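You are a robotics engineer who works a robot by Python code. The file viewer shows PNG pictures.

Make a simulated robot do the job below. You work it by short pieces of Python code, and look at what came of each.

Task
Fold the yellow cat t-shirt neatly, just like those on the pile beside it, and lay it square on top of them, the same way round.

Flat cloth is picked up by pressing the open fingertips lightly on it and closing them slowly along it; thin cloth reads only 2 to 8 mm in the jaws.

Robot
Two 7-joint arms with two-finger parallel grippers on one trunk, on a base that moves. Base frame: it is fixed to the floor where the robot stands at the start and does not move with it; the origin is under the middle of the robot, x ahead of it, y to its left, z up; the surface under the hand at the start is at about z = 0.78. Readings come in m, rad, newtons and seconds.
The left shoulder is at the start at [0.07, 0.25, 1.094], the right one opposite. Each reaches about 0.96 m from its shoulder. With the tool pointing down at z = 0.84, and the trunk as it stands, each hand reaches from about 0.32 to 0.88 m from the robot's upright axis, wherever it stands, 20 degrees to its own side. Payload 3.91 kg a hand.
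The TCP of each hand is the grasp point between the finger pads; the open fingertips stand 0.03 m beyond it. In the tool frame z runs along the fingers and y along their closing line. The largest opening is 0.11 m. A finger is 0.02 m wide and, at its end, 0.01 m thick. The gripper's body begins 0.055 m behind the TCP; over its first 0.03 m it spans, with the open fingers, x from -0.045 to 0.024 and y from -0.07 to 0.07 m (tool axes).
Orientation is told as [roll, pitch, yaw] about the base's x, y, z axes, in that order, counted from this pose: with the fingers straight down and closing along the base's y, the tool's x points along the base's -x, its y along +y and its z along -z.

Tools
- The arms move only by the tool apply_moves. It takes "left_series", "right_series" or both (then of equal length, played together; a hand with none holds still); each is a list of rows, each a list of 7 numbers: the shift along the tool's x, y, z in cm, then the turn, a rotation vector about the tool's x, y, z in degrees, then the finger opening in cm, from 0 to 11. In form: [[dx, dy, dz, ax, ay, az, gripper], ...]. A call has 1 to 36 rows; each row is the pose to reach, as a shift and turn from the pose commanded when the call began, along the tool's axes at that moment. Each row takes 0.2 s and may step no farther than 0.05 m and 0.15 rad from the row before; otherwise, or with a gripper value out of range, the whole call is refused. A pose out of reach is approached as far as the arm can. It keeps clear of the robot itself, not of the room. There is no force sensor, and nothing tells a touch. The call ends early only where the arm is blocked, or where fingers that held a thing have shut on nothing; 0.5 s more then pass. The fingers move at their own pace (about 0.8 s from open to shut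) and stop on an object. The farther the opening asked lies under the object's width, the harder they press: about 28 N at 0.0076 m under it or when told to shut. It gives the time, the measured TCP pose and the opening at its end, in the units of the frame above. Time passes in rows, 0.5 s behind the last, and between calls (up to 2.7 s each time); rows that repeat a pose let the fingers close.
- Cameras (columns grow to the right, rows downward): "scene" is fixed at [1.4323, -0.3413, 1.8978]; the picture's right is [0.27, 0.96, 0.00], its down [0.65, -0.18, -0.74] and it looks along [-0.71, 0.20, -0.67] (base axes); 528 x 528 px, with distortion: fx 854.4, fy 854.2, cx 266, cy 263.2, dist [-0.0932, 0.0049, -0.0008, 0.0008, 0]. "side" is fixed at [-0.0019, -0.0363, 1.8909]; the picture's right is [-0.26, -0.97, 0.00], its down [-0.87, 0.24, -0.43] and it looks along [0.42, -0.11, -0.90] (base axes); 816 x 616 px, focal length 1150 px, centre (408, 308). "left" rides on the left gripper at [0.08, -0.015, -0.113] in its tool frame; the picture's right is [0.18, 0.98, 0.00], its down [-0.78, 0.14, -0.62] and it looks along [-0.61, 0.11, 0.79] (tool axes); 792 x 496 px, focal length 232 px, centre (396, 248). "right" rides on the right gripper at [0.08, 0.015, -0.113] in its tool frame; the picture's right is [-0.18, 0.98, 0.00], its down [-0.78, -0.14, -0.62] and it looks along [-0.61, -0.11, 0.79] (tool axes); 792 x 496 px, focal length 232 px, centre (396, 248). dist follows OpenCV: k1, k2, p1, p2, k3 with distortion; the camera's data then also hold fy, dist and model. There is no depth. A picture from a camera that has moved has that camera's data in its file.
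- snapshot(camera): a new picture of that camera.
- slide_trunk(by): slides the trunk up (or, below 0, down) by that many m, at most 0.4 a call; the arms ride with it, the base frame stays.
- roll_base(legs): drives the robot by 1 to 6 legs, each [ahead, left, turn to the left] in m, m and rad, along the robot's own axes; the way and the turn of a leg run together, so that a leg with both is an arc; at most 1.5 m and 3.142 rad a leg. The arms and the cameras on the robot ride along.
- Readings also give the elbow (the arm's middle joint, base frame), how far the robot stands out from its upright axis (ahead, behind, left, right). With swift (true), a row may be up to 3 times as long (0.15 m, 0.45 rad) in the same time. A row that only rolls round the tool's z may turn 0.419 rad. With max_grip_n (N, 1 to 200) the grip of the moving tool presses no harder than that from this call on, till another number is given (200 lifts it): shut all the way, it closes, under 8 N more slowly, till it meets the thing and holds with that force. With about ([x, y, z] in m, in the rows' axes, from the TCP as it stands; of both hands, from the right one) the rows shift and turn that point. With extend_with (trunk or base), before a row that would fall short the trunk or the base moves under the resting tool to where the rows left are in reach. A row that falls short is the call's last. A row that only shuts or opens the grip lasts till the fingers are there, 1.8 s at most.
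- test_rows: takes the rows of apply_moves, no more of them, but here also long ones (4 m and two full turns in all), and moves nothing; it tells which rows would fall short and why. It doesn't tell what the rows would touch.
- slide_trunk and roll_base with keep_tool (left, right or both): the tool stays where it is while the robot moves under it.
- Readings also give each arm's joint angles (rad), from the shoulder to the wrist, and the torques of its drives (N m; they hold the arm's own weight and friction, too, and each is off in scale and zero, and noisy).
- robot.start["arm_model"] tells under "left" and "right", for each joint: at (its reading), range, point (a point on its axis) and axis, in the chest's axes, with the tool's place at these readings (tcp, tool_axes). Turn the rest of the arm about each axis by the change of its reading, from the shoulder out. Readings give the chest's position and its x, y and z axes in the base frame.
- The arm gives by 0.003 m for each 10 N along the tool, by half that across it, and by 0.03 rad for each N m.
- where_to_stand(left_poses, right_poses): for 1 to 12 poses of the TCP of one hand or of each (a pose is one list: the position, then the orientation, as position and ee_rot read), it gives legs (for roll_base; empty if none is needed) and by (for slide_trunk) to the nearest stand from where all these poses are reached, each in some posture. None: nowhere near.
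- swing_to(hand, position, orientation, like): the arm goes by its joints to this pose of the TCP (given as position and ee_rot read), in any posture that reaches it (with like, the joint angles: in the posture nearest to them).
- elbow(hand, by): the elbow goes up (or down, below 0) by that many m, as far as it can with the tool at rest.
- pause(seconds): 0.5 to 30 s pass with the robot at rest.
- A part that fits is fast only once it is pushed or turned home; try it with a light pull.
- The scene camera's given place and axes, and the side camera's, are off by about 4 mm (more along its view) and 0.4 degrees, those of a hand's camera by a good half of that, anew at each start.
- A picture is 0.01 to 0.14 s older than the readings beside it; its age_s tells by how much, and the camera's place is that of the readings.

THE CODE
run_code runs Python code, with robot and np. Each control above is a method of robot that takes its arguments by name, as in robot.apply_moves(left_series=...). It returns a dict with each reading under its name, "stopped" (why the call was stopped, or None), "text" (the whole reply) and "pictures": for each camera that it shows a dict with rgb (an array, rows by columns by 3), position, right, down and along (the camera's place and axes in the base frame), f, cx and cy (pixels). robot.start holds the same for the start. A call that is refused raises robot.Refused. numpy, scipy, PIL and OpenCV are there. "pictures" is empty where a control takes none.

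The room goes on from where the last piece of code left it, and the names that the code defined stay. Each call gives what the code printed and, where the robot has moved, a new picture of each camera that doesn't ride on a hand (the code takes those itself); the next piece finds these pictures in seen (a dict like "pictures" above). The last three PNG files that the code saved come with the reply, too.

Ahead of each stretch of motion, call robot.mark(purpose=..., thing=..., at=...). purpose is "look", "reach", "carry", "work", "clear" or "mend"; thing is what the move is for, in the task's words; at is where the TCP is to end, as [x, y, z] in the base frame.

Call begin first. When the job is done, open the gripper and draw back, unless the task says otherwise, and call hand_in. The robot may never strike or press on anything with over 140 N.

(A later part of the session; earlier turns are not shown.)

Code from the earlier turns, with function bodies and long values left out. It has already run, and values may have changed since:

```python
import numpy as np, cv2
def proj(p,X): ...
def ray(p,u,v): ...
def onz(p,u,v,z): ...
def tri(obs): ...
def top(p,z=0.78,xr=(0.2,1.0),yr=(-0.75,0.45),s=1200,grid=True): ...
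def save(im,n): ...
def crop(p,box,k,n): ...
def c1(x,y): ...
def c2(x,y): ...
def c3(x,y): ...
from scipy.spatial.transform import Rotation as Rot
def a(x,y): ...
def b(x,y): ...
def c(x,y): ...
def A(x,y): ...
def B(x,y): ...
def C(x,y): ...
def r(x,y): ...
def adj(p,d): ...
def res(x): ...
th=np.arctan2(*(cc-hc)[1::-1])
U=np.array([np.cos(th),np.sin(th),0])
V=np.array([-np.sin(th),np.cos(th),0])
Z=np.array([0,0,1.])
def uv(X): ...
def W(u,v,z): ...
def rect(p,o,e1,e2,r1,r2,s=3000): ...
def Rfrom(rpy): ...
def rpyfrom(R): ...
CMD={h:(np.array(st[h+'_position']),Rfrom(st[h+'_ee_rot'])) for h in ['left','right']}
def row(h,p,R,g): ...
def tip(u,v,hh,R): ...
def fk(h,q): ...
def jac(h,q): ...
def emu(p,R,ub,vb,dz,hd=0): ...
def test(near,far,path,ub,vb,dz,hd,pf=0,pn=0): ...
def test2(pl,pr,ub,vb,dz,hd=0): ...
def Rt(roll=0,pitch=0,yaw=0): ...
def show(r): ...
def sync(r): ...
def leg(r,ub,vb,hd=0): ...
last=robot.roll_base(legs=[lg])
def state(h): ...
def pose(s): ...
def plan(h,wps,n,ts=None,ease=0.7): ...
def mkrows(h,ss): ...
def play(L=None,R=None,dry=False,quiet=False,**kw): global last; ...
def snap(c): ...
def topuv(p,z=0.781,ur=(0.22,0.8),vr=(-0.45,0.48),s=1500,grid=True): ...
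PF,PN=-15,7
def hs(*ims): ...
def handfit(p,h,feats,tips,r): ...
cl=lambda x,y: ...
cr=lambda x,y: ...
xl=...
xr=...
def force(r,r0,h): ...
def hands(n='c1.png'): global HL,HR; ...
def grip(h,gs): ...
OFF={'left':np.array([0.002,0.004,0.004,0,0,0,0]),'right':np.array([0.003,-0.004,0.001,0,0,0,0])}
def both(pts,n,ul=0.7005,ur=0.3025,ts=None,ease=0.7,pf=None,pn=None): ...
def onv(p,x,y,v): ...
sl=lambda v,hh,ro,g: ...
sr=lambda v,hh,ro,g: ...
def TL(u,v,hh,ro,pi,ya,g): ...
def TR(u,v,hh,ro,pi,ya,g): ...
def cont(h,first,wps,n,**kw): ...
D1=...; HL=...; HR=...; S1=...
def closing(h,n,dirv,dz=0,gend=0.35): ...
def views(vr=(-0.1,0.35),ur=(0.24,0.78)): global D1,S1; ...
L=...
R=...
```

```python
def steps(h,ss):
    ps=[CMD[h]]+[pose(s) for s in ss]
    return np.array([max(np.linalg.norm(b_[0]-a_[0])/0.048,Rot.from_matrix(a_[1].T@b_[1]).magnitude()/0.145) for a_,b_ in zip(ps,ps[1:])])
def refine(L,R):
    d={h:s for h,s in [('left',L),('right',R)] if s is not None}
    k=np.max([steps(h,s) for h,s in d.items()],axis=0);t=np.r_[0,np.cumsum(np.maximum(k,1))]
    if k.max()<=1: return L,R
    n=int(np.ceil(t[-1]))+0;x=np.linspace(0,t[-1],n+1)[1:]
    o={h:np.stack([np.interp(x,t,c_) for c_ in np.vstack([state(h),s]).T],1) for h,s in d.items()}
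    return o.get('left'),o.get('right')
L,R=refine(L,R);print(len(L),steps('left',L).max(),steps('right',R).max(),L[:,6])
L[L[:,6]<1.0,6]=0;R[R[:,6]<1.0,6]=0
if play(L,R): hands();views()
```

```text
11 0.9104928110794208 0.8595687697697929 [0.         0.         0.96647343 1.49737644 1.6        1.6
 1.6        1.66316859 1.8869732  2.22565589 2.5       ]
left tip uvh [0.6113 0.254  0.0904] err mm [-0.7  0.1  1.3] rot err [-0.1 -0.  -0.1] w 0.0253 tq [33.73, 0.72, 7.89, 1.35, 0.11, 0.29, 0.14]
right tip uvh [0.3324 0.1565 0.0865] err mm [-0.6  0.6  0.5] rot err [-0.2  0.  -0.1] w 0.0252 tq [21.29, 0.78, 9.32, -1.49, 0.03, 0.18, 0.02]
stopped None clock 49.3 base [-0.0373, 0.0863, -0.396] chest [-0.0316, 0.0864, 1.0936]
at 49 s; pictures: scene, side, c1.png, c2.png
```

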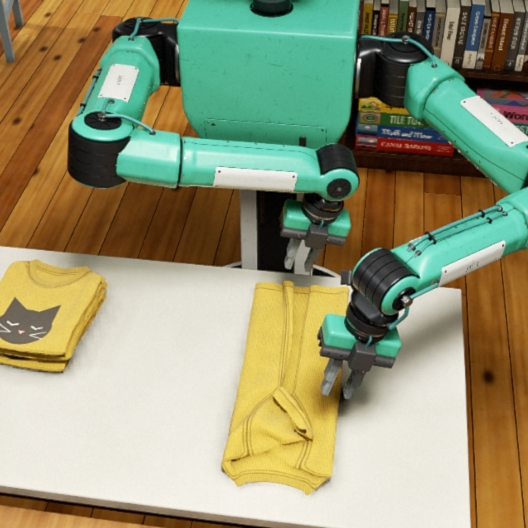

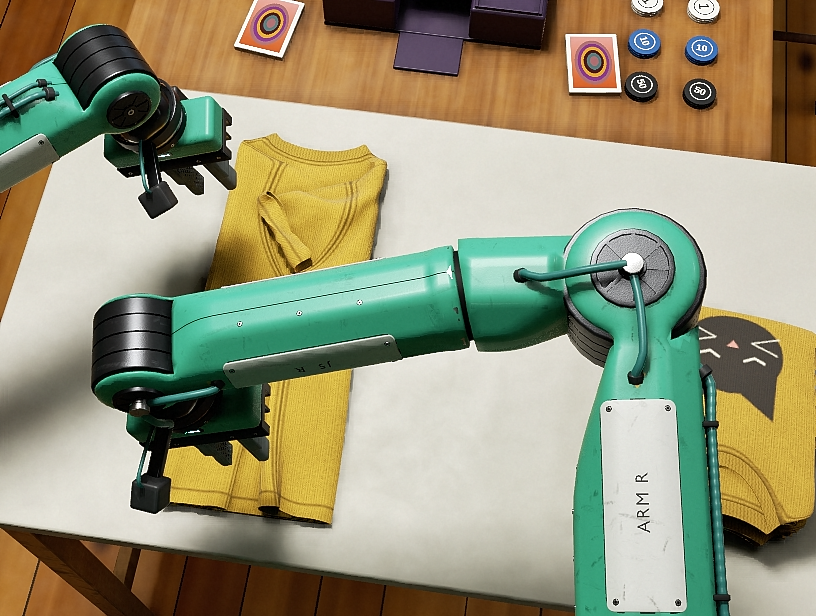

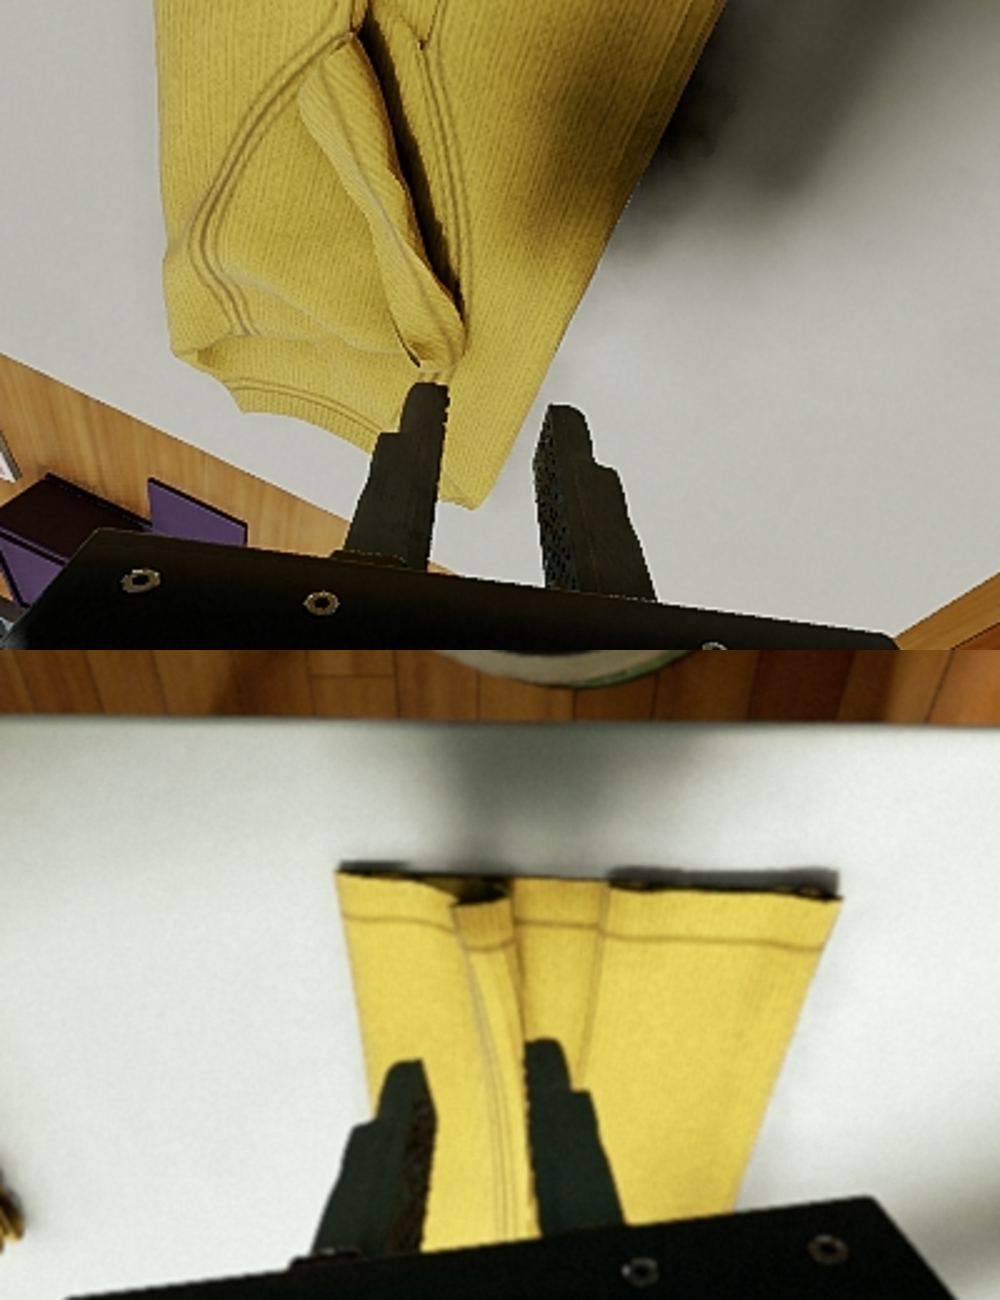

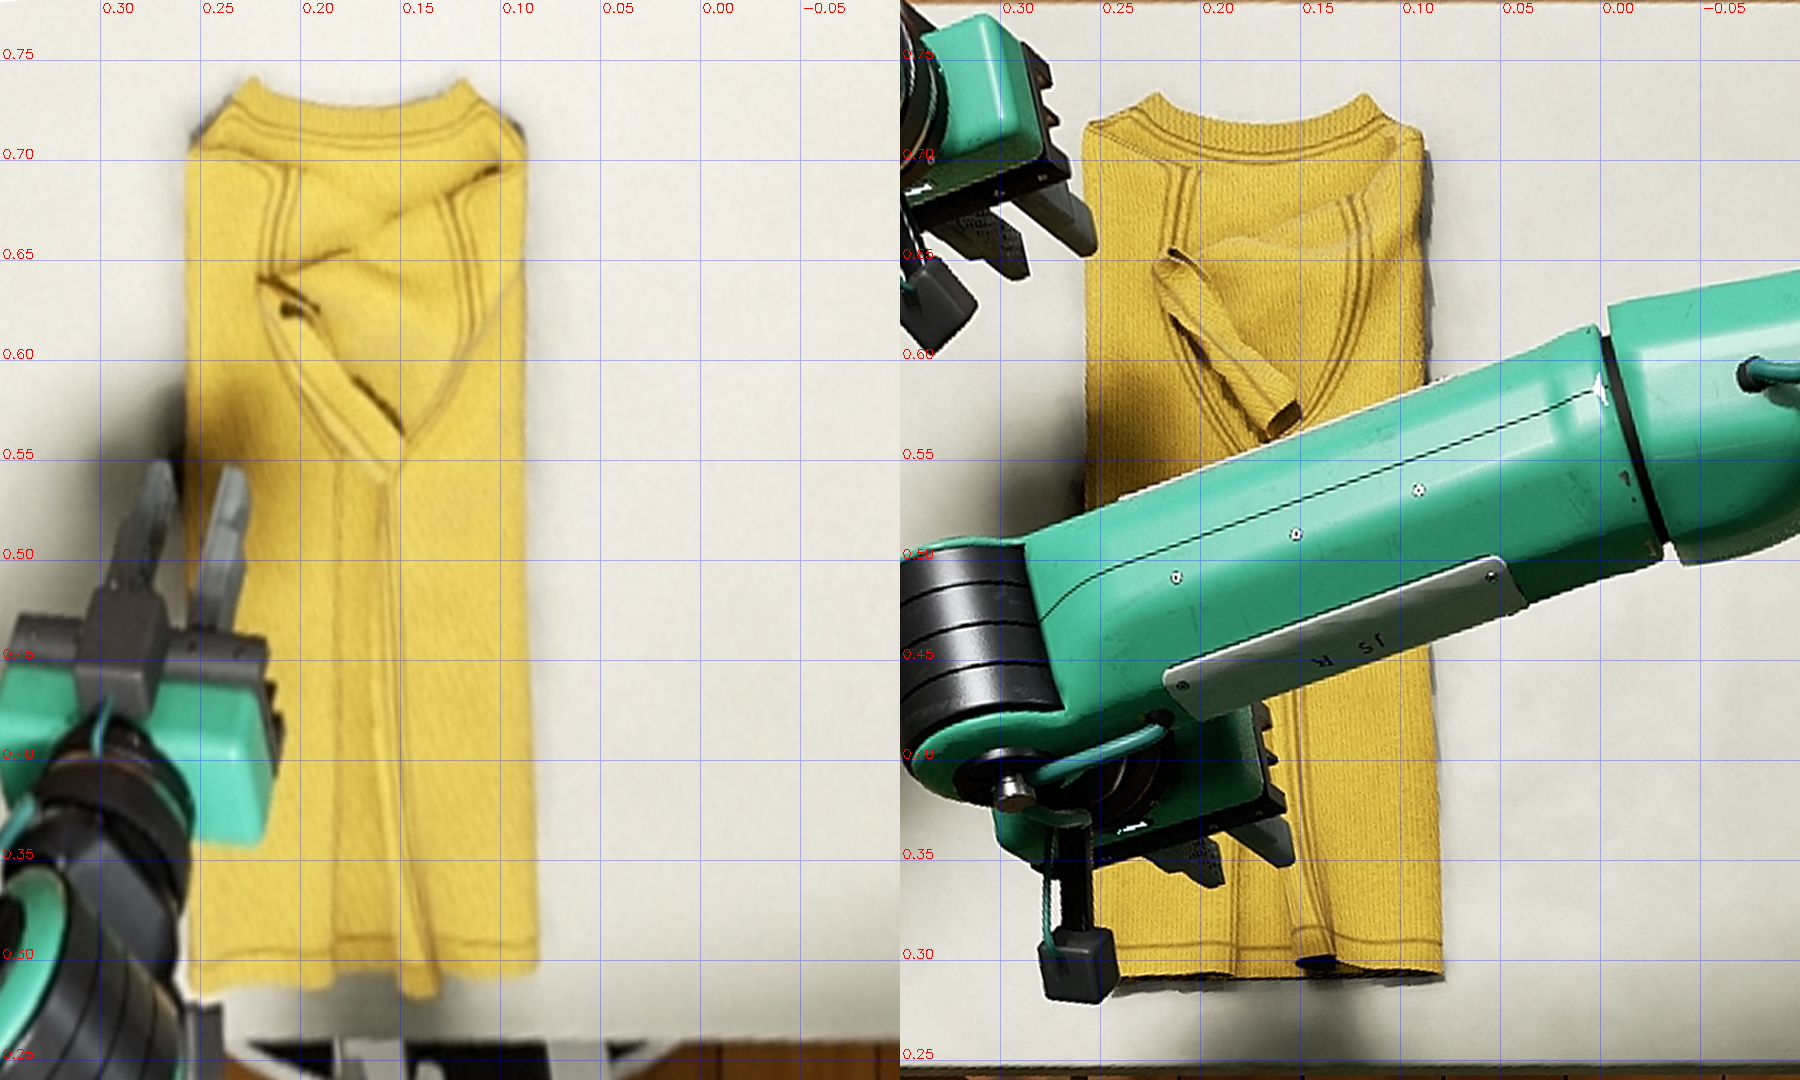

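```python
OFF['left'][2]=0.001;OFF['right'][2]=-0.0005
robot.mark(purpose='work',thing='yellow cat t-shirt',at=W(0.565,0.24,0.85).tolist())
L=plan('left',[TL(0.63,0.18,0.055,-3,-2,-35,3.6),TL(0.624,0.158,0.022,0,0,-52,4),TL(0.619,0.165,0.010,0,0,-52,4)],11,ts=[6,9,11],ease=0.3)
R=plan('right',[TR(0.33,0.125,0.055,-3,0,60,3.2),TR(0.325,0.108,0.02,0,0,88,3.5),TR(0.325,0.114,0.0075,0,0,90,3.5)],11,ts=[6,9,11],ease=0.3)
L=cont('left',L,[TL(0.598,0.193,0.009,0,0,-52,4),TL(0.576,0.222,0.009,0,0,-52,4),TL(0.566,0.235,0.018,0,0,-52,4),TL(0.55,0.245,0.055,0,0,-56,4)],12,ts=[4,8,10,12],ease=0)
R=cont('right',R,[TR(0.325,0.14,0.0065,0,0,90,3.5),TR(0.325,0.166,0.0065,0,0,90,3.5),TR(0.325,0.174,0.017,0,0,90,3.5),TR(0.322,0.165,0.055,0,0,90,3.5)],12,ts=[4,8,10,12],ease=0)
L,R=refine(L,R);print(len(L))
if play(L,R): hands();views()
```

```text
25
left tip uvh [0.5512 0.2502 0.0561] err mm [-0.9  1.3  0.1] rot err [-0.4 -0.2  0.2] w 0.0394 tq [32.7, -0.39, 7.7, 0.55, 0.18, -0.07, 0.04]
right tip uvh [0.3242 0.1617 0.0545] err mm [-0.8  0.8  0. ] rot err [-0.1  0.  -0. ] w 0.0342 tq [21.04, -0.68, 9.45, -0.62, -0.01, 0.03, -0.03]
stopped None clock 54.7 base [-0.0373, 0.0863, -0.396] chest [-0.0319, 0.0861, 1.0952]
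at 55 s; pictures: scene, side, c1.png, c2.png
```

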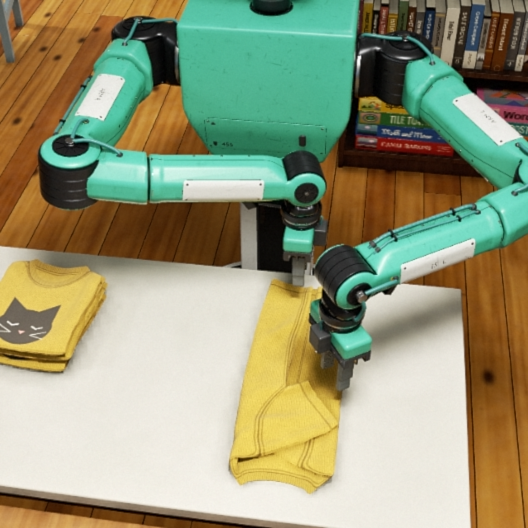

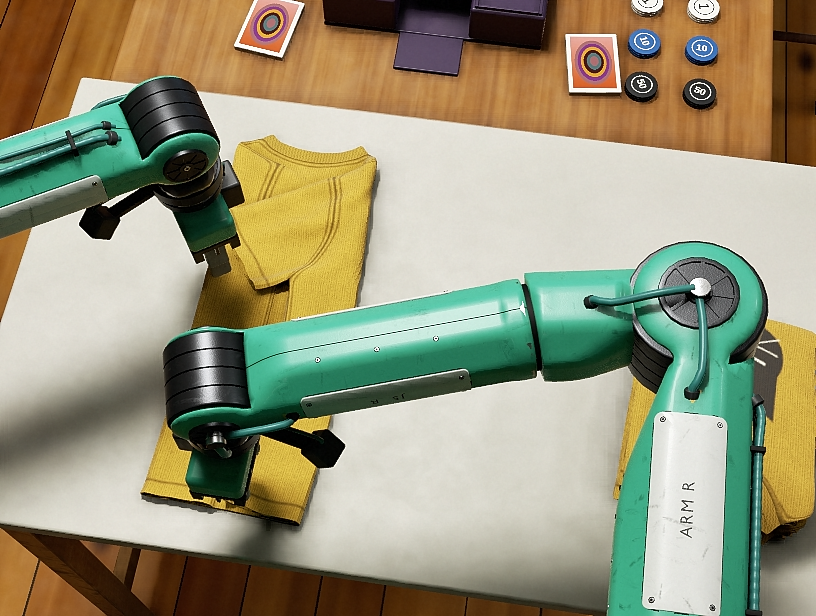

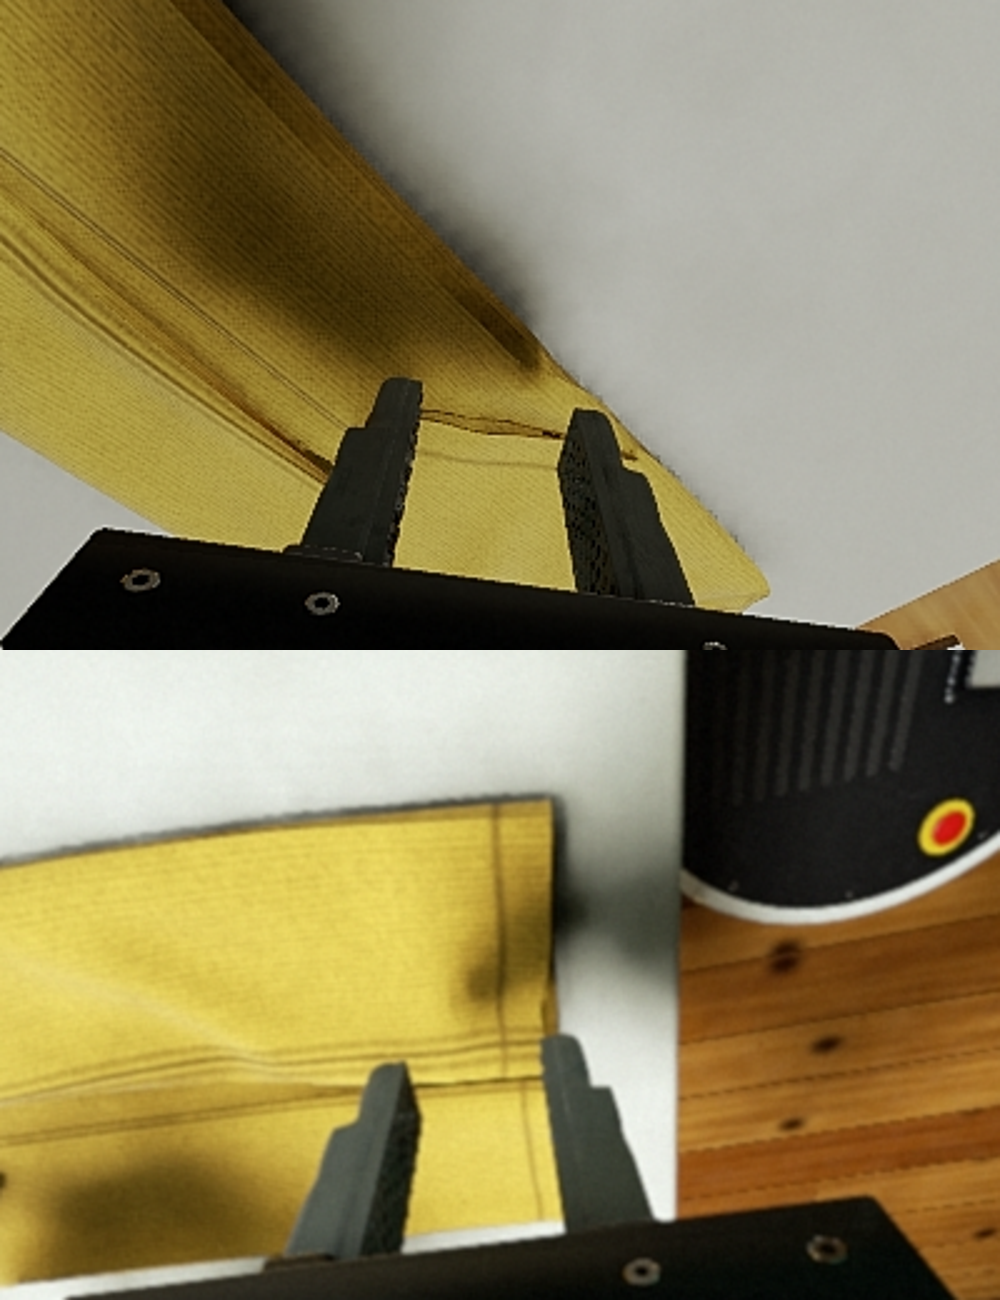

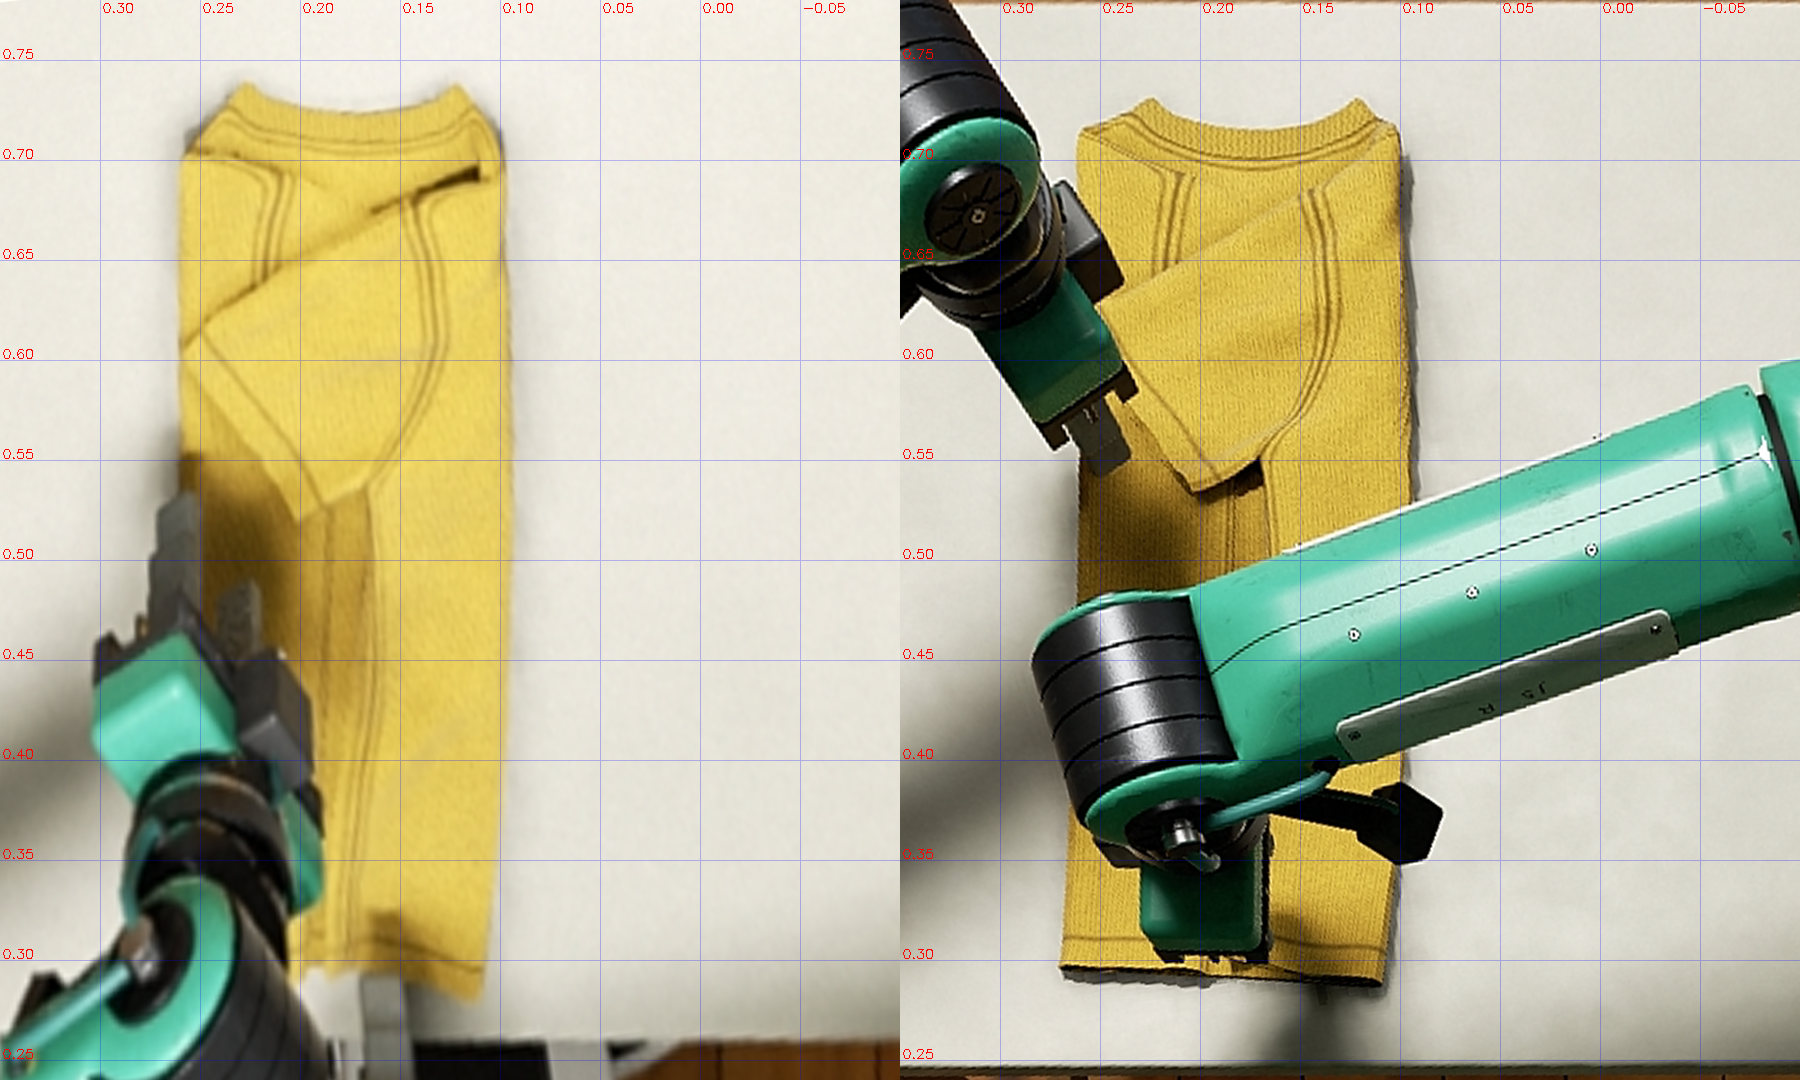

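```python
RB=Rot.from_rotvec(Z*th).as_matrix()
def ang(lean,pitch,yaw,turn=0):
    # spin (yaw), then lean about u, then pitch about v, then a turn about z of the whole
    M=Rot.from_euler('z',turn,degrees=True)*Rot.from_euler('y',pitch,degrees=True)*Rot.from_euler('x',lean,degrees=True)*Rot.from_euler('z',yaw,degrees=True)
    return M.as_euler('XYZ',degrees=True)
def PL(u,v,hh,pitch,g,turn=0,lean=15): return TL(u,v,hh,*ang(-lean,pitch,-90,turn),g)
def PR(u,v,hh,pitch,g,turn=0,lean=15): return TR(u,v,hh,*ang(lean,pitch,90,turn),g)
import re
def tst(L,R,ub=None,vb=None):
    x,y,a0=last['robot x, y, heading'];sh=np.zeros(3) if ub is None else np.array([x,y,0])-W(ub,vb,0)
    ser={h+'_series':[[float(q) for q in row(h,pose(s)[0]+sh,pose(s)[1],s[6])] for s in ss] for h,ss in [('left',L),('right',R)]}
    return re.sub(r'; (another|no clear|with ext)[^\n]*','',robot.test_rows(**ser)['text'])
L=[PL(0.45,0.26,0.06,0,4),PL(0.321,0.235,0.0,0,4),PL(0.321,0.235,0.0,0,4),PL(0.321,0.235,0.0,0,4),PL(0.5,0.232,0.13,10,0),PL(0.69,0.225,0.02,12,0),PL(0.745,0.225,0.02,0,1.5),PL(0.6,0.24,0.09,-20,3),PL(0.51,0.24,0.005,-40,3)]
R=[PR(0.45,0.07,0.06,0,4),PR(0.635,0.128,0.006,0,9,lean=0),PR(0.5,0.08,0.06,0,9),PR(0.311,0.14,0.0,0,4),PR(0.5,0.135,0.13,10,0),PR(0.69,0.128,0.02,12,0),PR(0.745,0.128,0.02,0,1.5),PR(0.6,0.11,0.09,-20,3),PR(0.51,0.11,0.005,-40,3)]
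for b_ in [(None,None),(-0.03,0.064),(-0.04,0.12),(-0.01,0.10),(-0.02,0.17)]: print(b_,tst(L,R,*b_),'\n')
```

```text
(None, None) right hand would fall short: row 1, 2, 3, 4, 5, 6, 7, 8, 9 (row 1: joint 7 at its end (1 is at the shoulder); short by 0.103 m and 0.157 rad 

(-0.03, 0.064) right hand would fall short: row 1, 2, 3, 4, 5, 6, 7, 8, 9 (row 1: joint 7 at its end (1 is at the shoulder); short by 0.069 m and 0.14 rad 

(-0.04, 0.12) right hand would fall short: row 1, 2, 3, 4, 5, 6, 7, 8, 9 (row 1: joint 7 at its end (1 is at the shoulder); short by 0.109 m and 0.157 rad 

(-0.01, 0.1) right hand would fall short: row 1, 2, 3, 4, 5, 6, 7, 8, 9 (row 1: joint 7 at its end (1 is at the shoulder); short by 0.07 m and 0.122 rad 

(-0.02, 0.17) right hand would fall short: row 1, 2, 3, 4, 5, 6, 7, 8, 9 (row 1: joint 7 at its end (1 is at the shoulder); short by 0.127 m and 0.157 rad
at 55 s; pictures: scene, side
```

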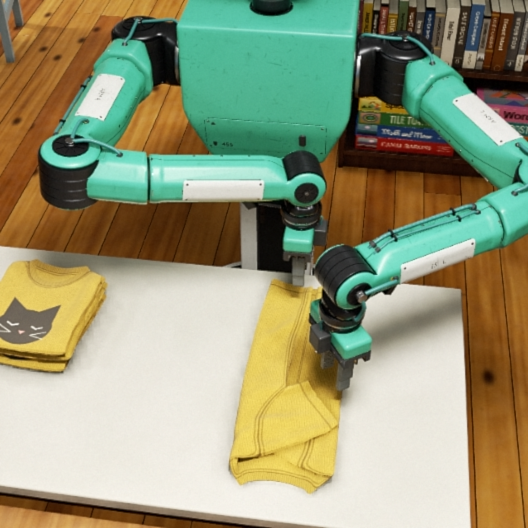

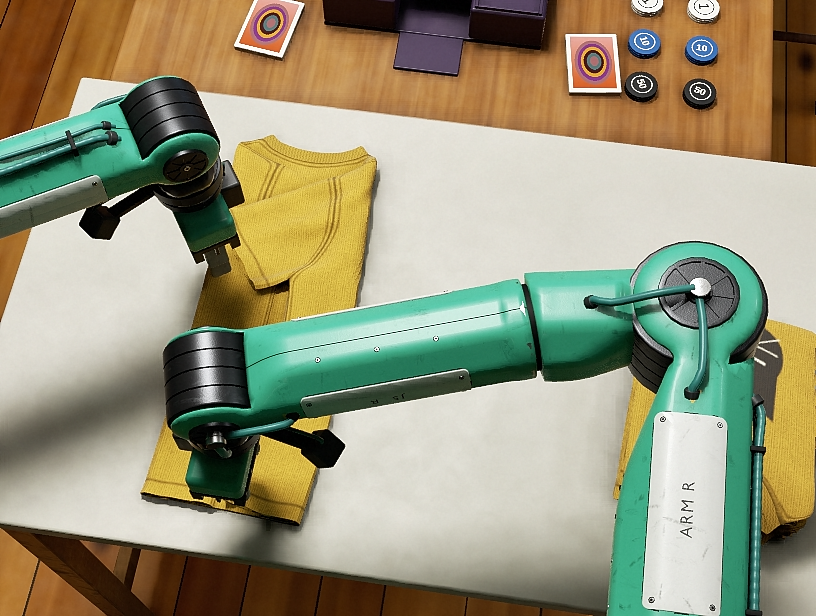

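```python
print(last['left_joint angles'],last['right_joint angles'])
def PL(u,v,hh,pitch,g,turn=0,lean=24): return TL(u,v,hh,*ang(-lean,pitch,90,turn),g)
def PR(u,v,hh,pitch,g,turn=0,lean=24): return TR(u,v,hh,*ang(lean,pitch,-90,turn),g)
L=[TL(0.5,0.3,0.07,-10,0,0,4),PL(0.40,0.28,0.06,0,4),PL(0.321,0.243,0.0,0,4),PL(0.321,0.243,0.0,0,4),PL(0.321,0.243,0.0,0,4),PL(0.5,0.238,0.13,10,0),PL(0.69,0.23,0.02,12,0),PL(0.745,0.23,0.02,0,1.5),PL(0.6,0.24,0.09,-20,3),PL(0.51,0.24,0.005,-40,3)]
R=[TR(0.42,0.08,0.07,0,0,0,5),PR(0.58,0.09,0.06,0,4,lean=10),PR(0.635,0.128,0.006,0,9,lean=10),PR(0.5,0.08,0.06,0,9),PR(0.311,0.133,0.0,0,4),PR(0.5,0.128,0.13,10,0),PR(0.69,0.12,0.02,12,0),PR(0.745,0.12,0.02,0,1.5),PR(0.6,0.11,0.09,-20,3),PR(0.51,0.11,0.005,-40,3)]
for b_ in [(None,None),(-0.03,0.064),(-0.04,0.12),(-0.01,0.10)]: print(b_,tst(L,R,*b_),'\n')
```

```text
[1.501, 0.654, -1.566, 1.651, 1.506, -1.531, 0.01] [1.592, 0.094, -1.693, 1.941, -1.6, 1.452, -2.852]
(None, None) right hand would fall short: row 6, 8, 9, 10 (row 6: joint 7 at its end (1 is at the shoulder); short by 0.12 m and 3.229 rad 

(-0.03, 0.064) right hand would fall short: row 6, 7, 8 (row 6: joint 7 at its end (1 is at the shoulder); short by 0.116 m and 3.107 rad 

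(-0.04, 0.12) right hand would fall short: row 6, 8, 9, 10 (row 6: joint 7 at its end (1 is at the shoulder); short by 0.119 m and 3.194 rad 

(-0.01, 0.1) right hand would fall short: row 6, 7, 8 (row 6: joint 7 at its end (1 is at the shoulder); short by 0.115 m and 3.072 rad
at 55 s; pictures: scene, side
```

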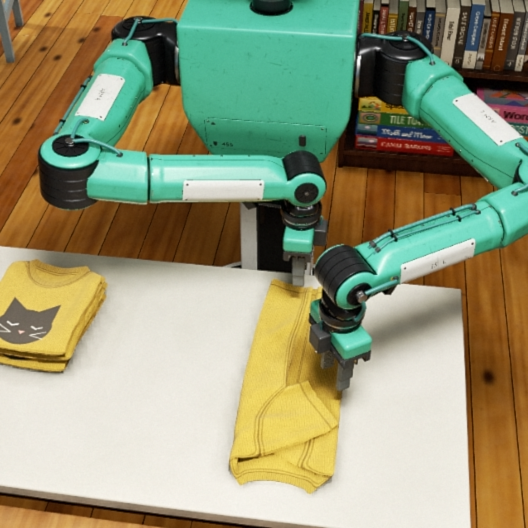

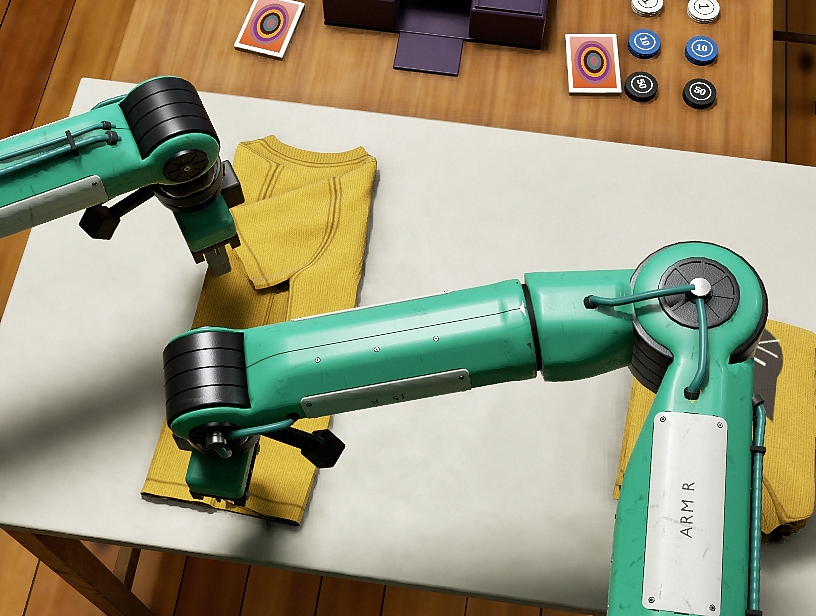

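```python
def unwrap(rows):
    prev=np.zeros(3)
    for q in rows:
        w=np.array(q[3:6]);n=np.linalg.norm(w)
        if n>90:
            alt=w*(n-360)/n
            if np.linalg.norm(alt-prev)<np.linalg.norm(w-prev): w=alt
        q[3:6]=[float(x) for x in w];prev=w
    return rows
_mk=mkrows
def mkrows(h,ss): return unwrap([[float(x) for x in row(h,*pose(s),float(np.clip(s[6],0,11)))] for s in ss])
def tst(L,R,ub=None,vb=None):
    x,y,a0=last['robot x, y, heading'];sh=np.zeros(3) if ub is None else np.array([x,y,0])-W(ub,vb,0)
    ser={h+'_series':unwrap([[float(q) for q in row(h,pose(s)[0]+sh,pose(s)[1],s[6])] for s in ss]) for h,ss in [('left',L),('right',R)]}
    return re.sub(r'; (another|no clear|with ext)[^\n]*','',robot.test_rows(**ser)['text'])
def PL(u,v,hh,pitch,g,turn=0,lean=12): return TL(u,v,hh,*ang(-lean,pitch,-90,turn),g)
def PR(u,v,hh,pitch,g,turn=0,lean=18): return TR(u,v,hh,*ang(lean,pitch,-90,turn),g)
L=[PL(0.5,0.3,0.07,0,4),PL(0.40,0.28,0.06,0,4),PL(0.321,0.243,0.0,0,4),PL(0.321,0.243,0.0,0,4),PL(0.321,0.243,0.0,0,4),PL(0.5,0.238,0.13,10,0),PL(0.69,0.23,0.02,12,0),PL(0.745,0.23,0.02,0,1.5),PL(0.6,0.24,0.09,-20,3),PL(0.51,0.24,0.005,-40,3)]
R=[TR(0.42,0.08,0.07,0,0,0,5),PR(0.58,0.09,0.06,0,4,lean=10),PR(0.635,0.128,0.006,0,9,lean=10),PR(0.5,0.08,0.06,0,9),PR(0.311,0.133,0.0,0,4),PR(0.5,0.128,0.13,10,0),PR(0.69,0.12,0.02,12,0),PR(0.745,0.12,0.02,0,1.5),PR(0.6,0.11,0.09,-20,3),PR(0.51,0.11,0.005,-40,3)]
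for b_ in [(None,None),(-0.03,0.064),(-0.04,0.12),(-0.01,0.10)]: print(b_,tst(L,R,*b_),'\n')
```

```text
(None, None) right hand would fall short: row 8 (row 8: the arm is stretched; short by 0.043 m and 0.262 rad 

(-0.03, 0.064) every row is in reach 

(-0.04, 0.12) every row is in reach 

(-0.01, 0.1) every row is in reach
at 55 s; pictures: scene, side
```

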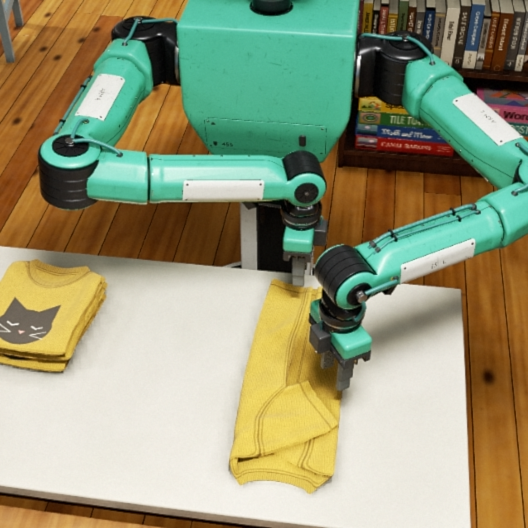

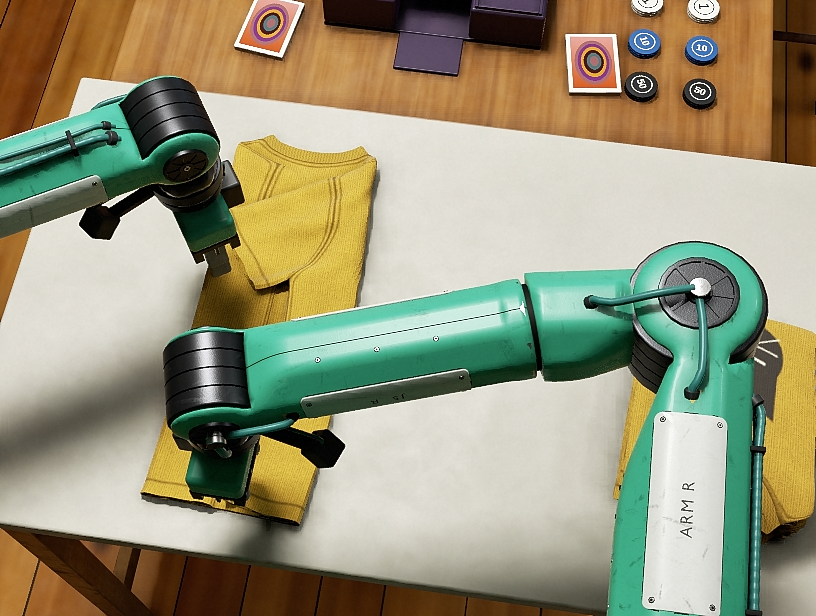

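```python
L2=L+[PL(0.5,0.2,0.2,-10,0),PL(0.36,-0.05,0.31,0,0),PL(0.34,-0.225,0.30,0,0),PL(0.45,-0.235,0.18,20,0),PL(0.555,-0.24,0.07,35,0),PL(0.59,-0.24,0.1,20,0)]
R2=R+[PR(0.5,0.07,0.2,-10,0),PR(0.36,-0.18,0.31,0,0),PR(0.34,-0.355,0.30,0,0),PR(0.45,-0.365,0.18,20,0),PR(0.555,-0.37,0.07,35,0),PR(0.59,-0.37,0.1,20,0)]
for b_ in [(0.0,0.0),(0.0,-0.04),(-0.02,-0.02),(0.01,-0.08),(-0.03,0.02)]: print(b_,tst(L2,R2,*b_),'\n')
```

```text
(0.0, 0.0) left hand would fall short: row 3, 4, 5 (row 3: joint 4 at its end (1 is at the shoulder); short by 0.006 m and 0.0 rad; the last pose is in reach with the trunk moved by -0.15 m 

(0.0, -0.04) every row is in reach 

(-0.02, -0.02) every row is in reach 

(0.01, -0.08) every row is in reach 

(-0.03, 0.02) left hand would fall short: row 15, 16 (row 15: joint 2 at its end (1 is at the shoulder); short by 0.047 m and 0.087 rad
at 55 s; pictures: scene, side
```

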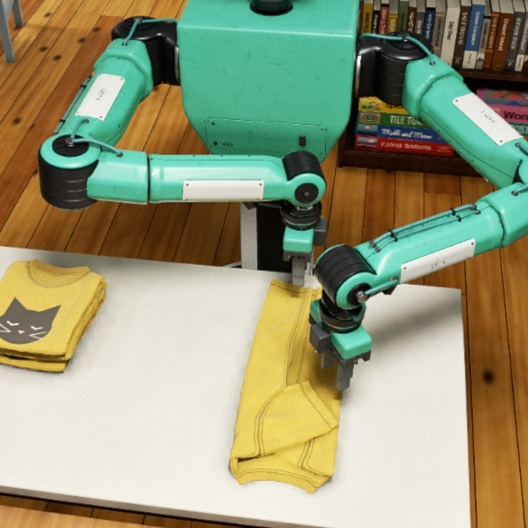

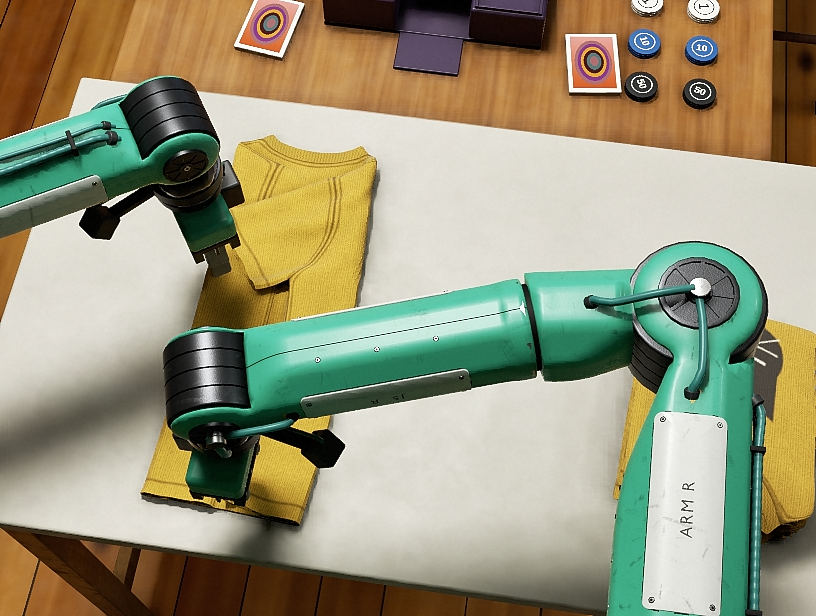

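```python
robot.mark(purpose='reach',thing='yellow cat t-shirt',at=W(0.315,0.135,0.81).tolist())
before=last;oldC=dict(CMD)
last=robot.roll_base(legs=[leg(last,-0.005,-0.055)])
b0,b1=before['robot x, y, heading'],last['robot x, y, heading']
Rz=Rot.from_rotvec(Z*(b1[2]-b0[2])).as_matrix()
for h in CMD: CMD[h]=(Rz@(oldC[h][0]-[b0[0],b0[1],0])+[b1[0],b1[1],0],Rz@oldC[h][1])
show(last);print(uv([b1[0],b1[1],0]))
L=plan('left',[PL(0.635,0.131,0.035,0,9,lean=0)],24)
R=plan('right',[TR(0.36,0.085,0.065,6,0,0,4),PR(0.313,0.137,0.03,0,4,turn=-3)],24,ease=0.15)
L,R=refine(L,R);print(len(L))
if play(L,R): hands();views()
```

```text
left tip uvh [0.6184 0.1163 0.0563] err mm [0.2 2.1 0.3] rot err [-0.1  0.1  0.2] w 0.0394 tq [32.95, 0.69, 7.72, 0.89, 0.08, -0.05, 0.15]
right tip uvh [0.3891 0.0319 0.0548] err mm [-0.4  1.1  0.3] rot err [-0.1  0.   0. ] w 0.0342 tq [21.21, -0.78, 9.52, -0.42, -0.11, -0.08, 0.02]
stopped None clock 56.4 base [-0.0288, -0.0508, -0.416] chest [-0.022, -0.0514, 1.0952]
[-0.0061 -0.0581  0.    ]
24
left tip uvh [0.6366 0.1378 0.0363] err mm [-0.3  3.   0.3] rot err [-0.2  0.3  0.1] w 0.0894 tq [33.62, -0.19, 7.7, 0.89, 0.07, -0.02, 0.14]
right tip uvh [0.3157 0.1344 0.03  ] err mm [-0.2  1.3  0.5] rot err [0.2 0.1 0.1] w 0.0401 tq [19.45, -2.65, 9.7, 1.22, -0.32, -0.41, -0.09]
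stopped None clock 61.6 base [-0.0289, -0.0506, -0.415] chest [-0.0222, -0.0502, 1.0948]
at 62 s; pictures: scene, side, c1.png, c2.png
```

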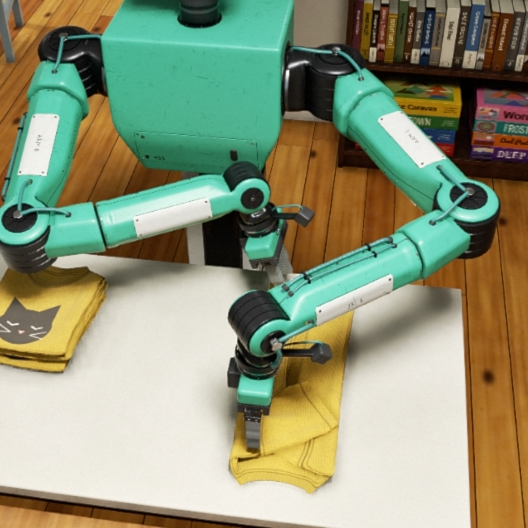

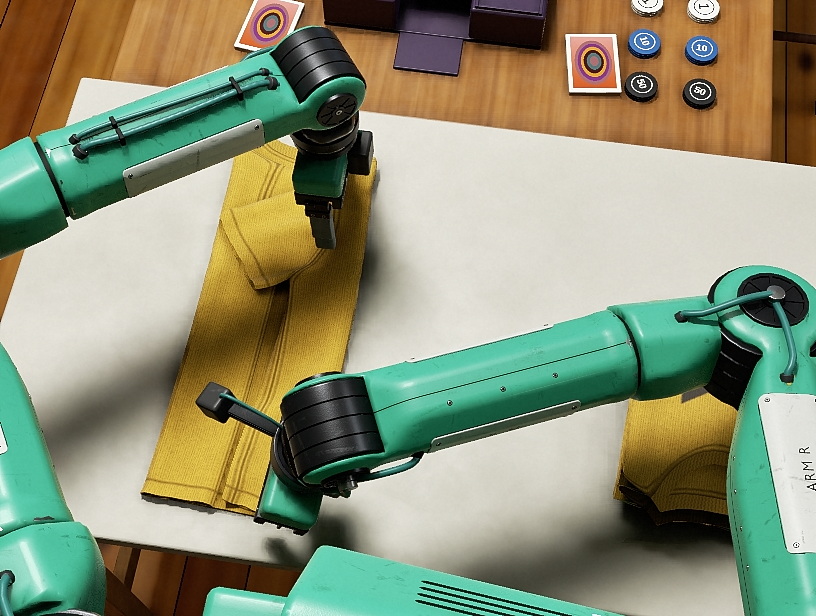

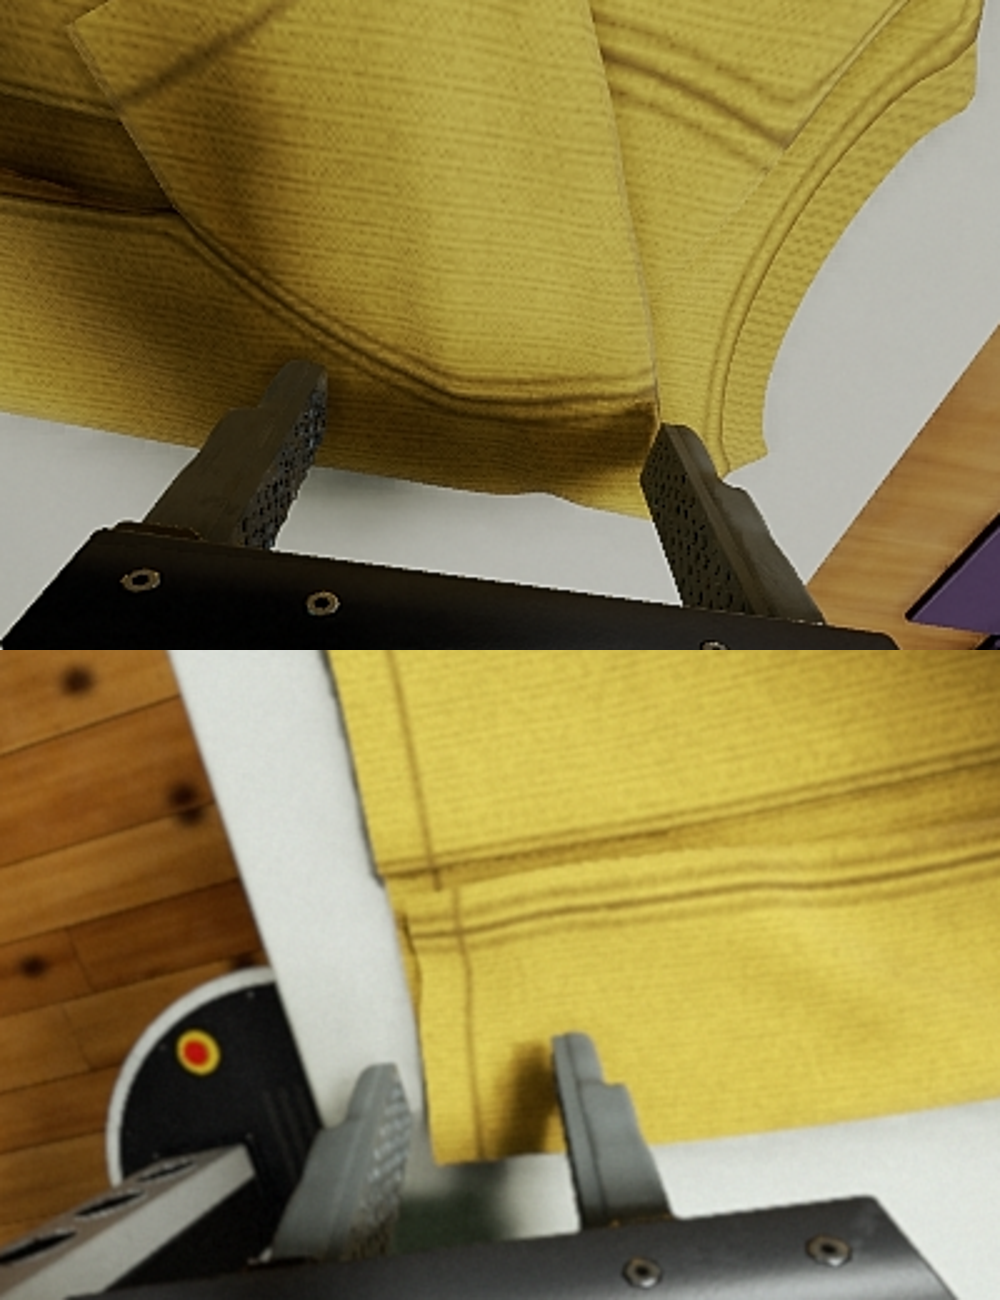

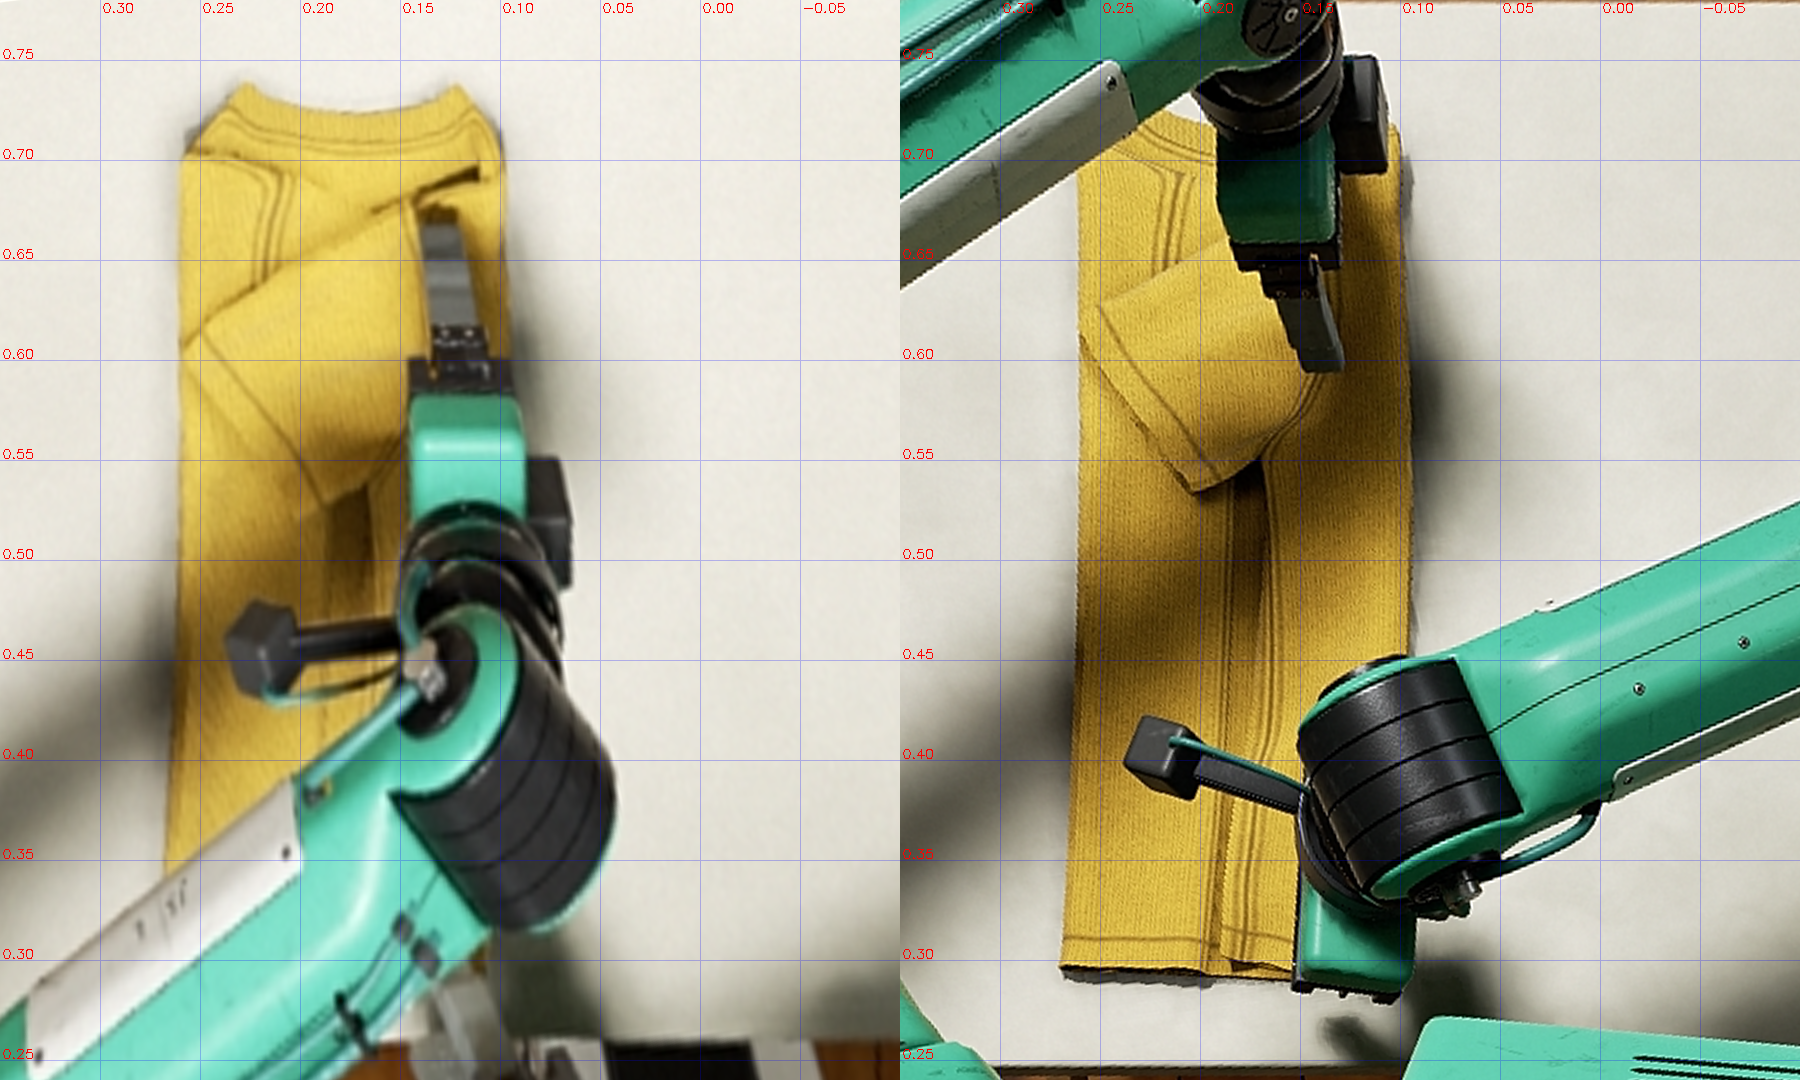

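```python
CMD['left']=(CMD['left'][0]+0.002*V,CMD['left'][1]);CMD['right']=(CMD['right'][0]+0.0007*V,CMD['right'][1])
def marktips(im,p,h,z,ur,vr,s):
    # draw where the fingertips would stand on this plane, with the camera's own error taken out
    pp=np.array(last[h+'_position']);R=Rfrom(last[h+'_ee_rot']);w=last[h+'_width']
    for sg in (-1,1):
        c_=[pp+R@np.array([x,sg*(w/2+y),0.03]) for x,y in [(-.01,0),(.01,0),(.01,.008),(-.01,.008)]]
        cv2.polylines(im,[np.array([[(vr[1]-q@V)*s,(ur[1]-q@U)*s] for q in c_]).round().astype(np.int32)],True,(255,0,255),1)
    return im
def camfix(p,h,x):
    # mount error, found at the first hover, carried along in the tool frame
    Ra=Rt(0,PF if h=='left' else PN,0);R=Rfrom(last[h+'_ee_rot'])
    return adj(p,np.r_[R@Ra.T@x[:3],R@Ra.T@x[3:6]])
def handtop(h,ur,vr,z=0.786,s=2500):
    p=camfix(HL if h=='left' else HR,h,xl if h=='left' else xr)
    return marktips(topuv(p,z=z,ur=ur,vr=vr,s=s),p,h,z,ur,vr,s)
save(hs(handtop('left',(0.5,0.76),(0.05,0.3),z=0.789),handtop('right',(0.23,0.49),(0.05,0.3))),'c1.png')
```

```text
at 62 s; pictures: c1.png
```

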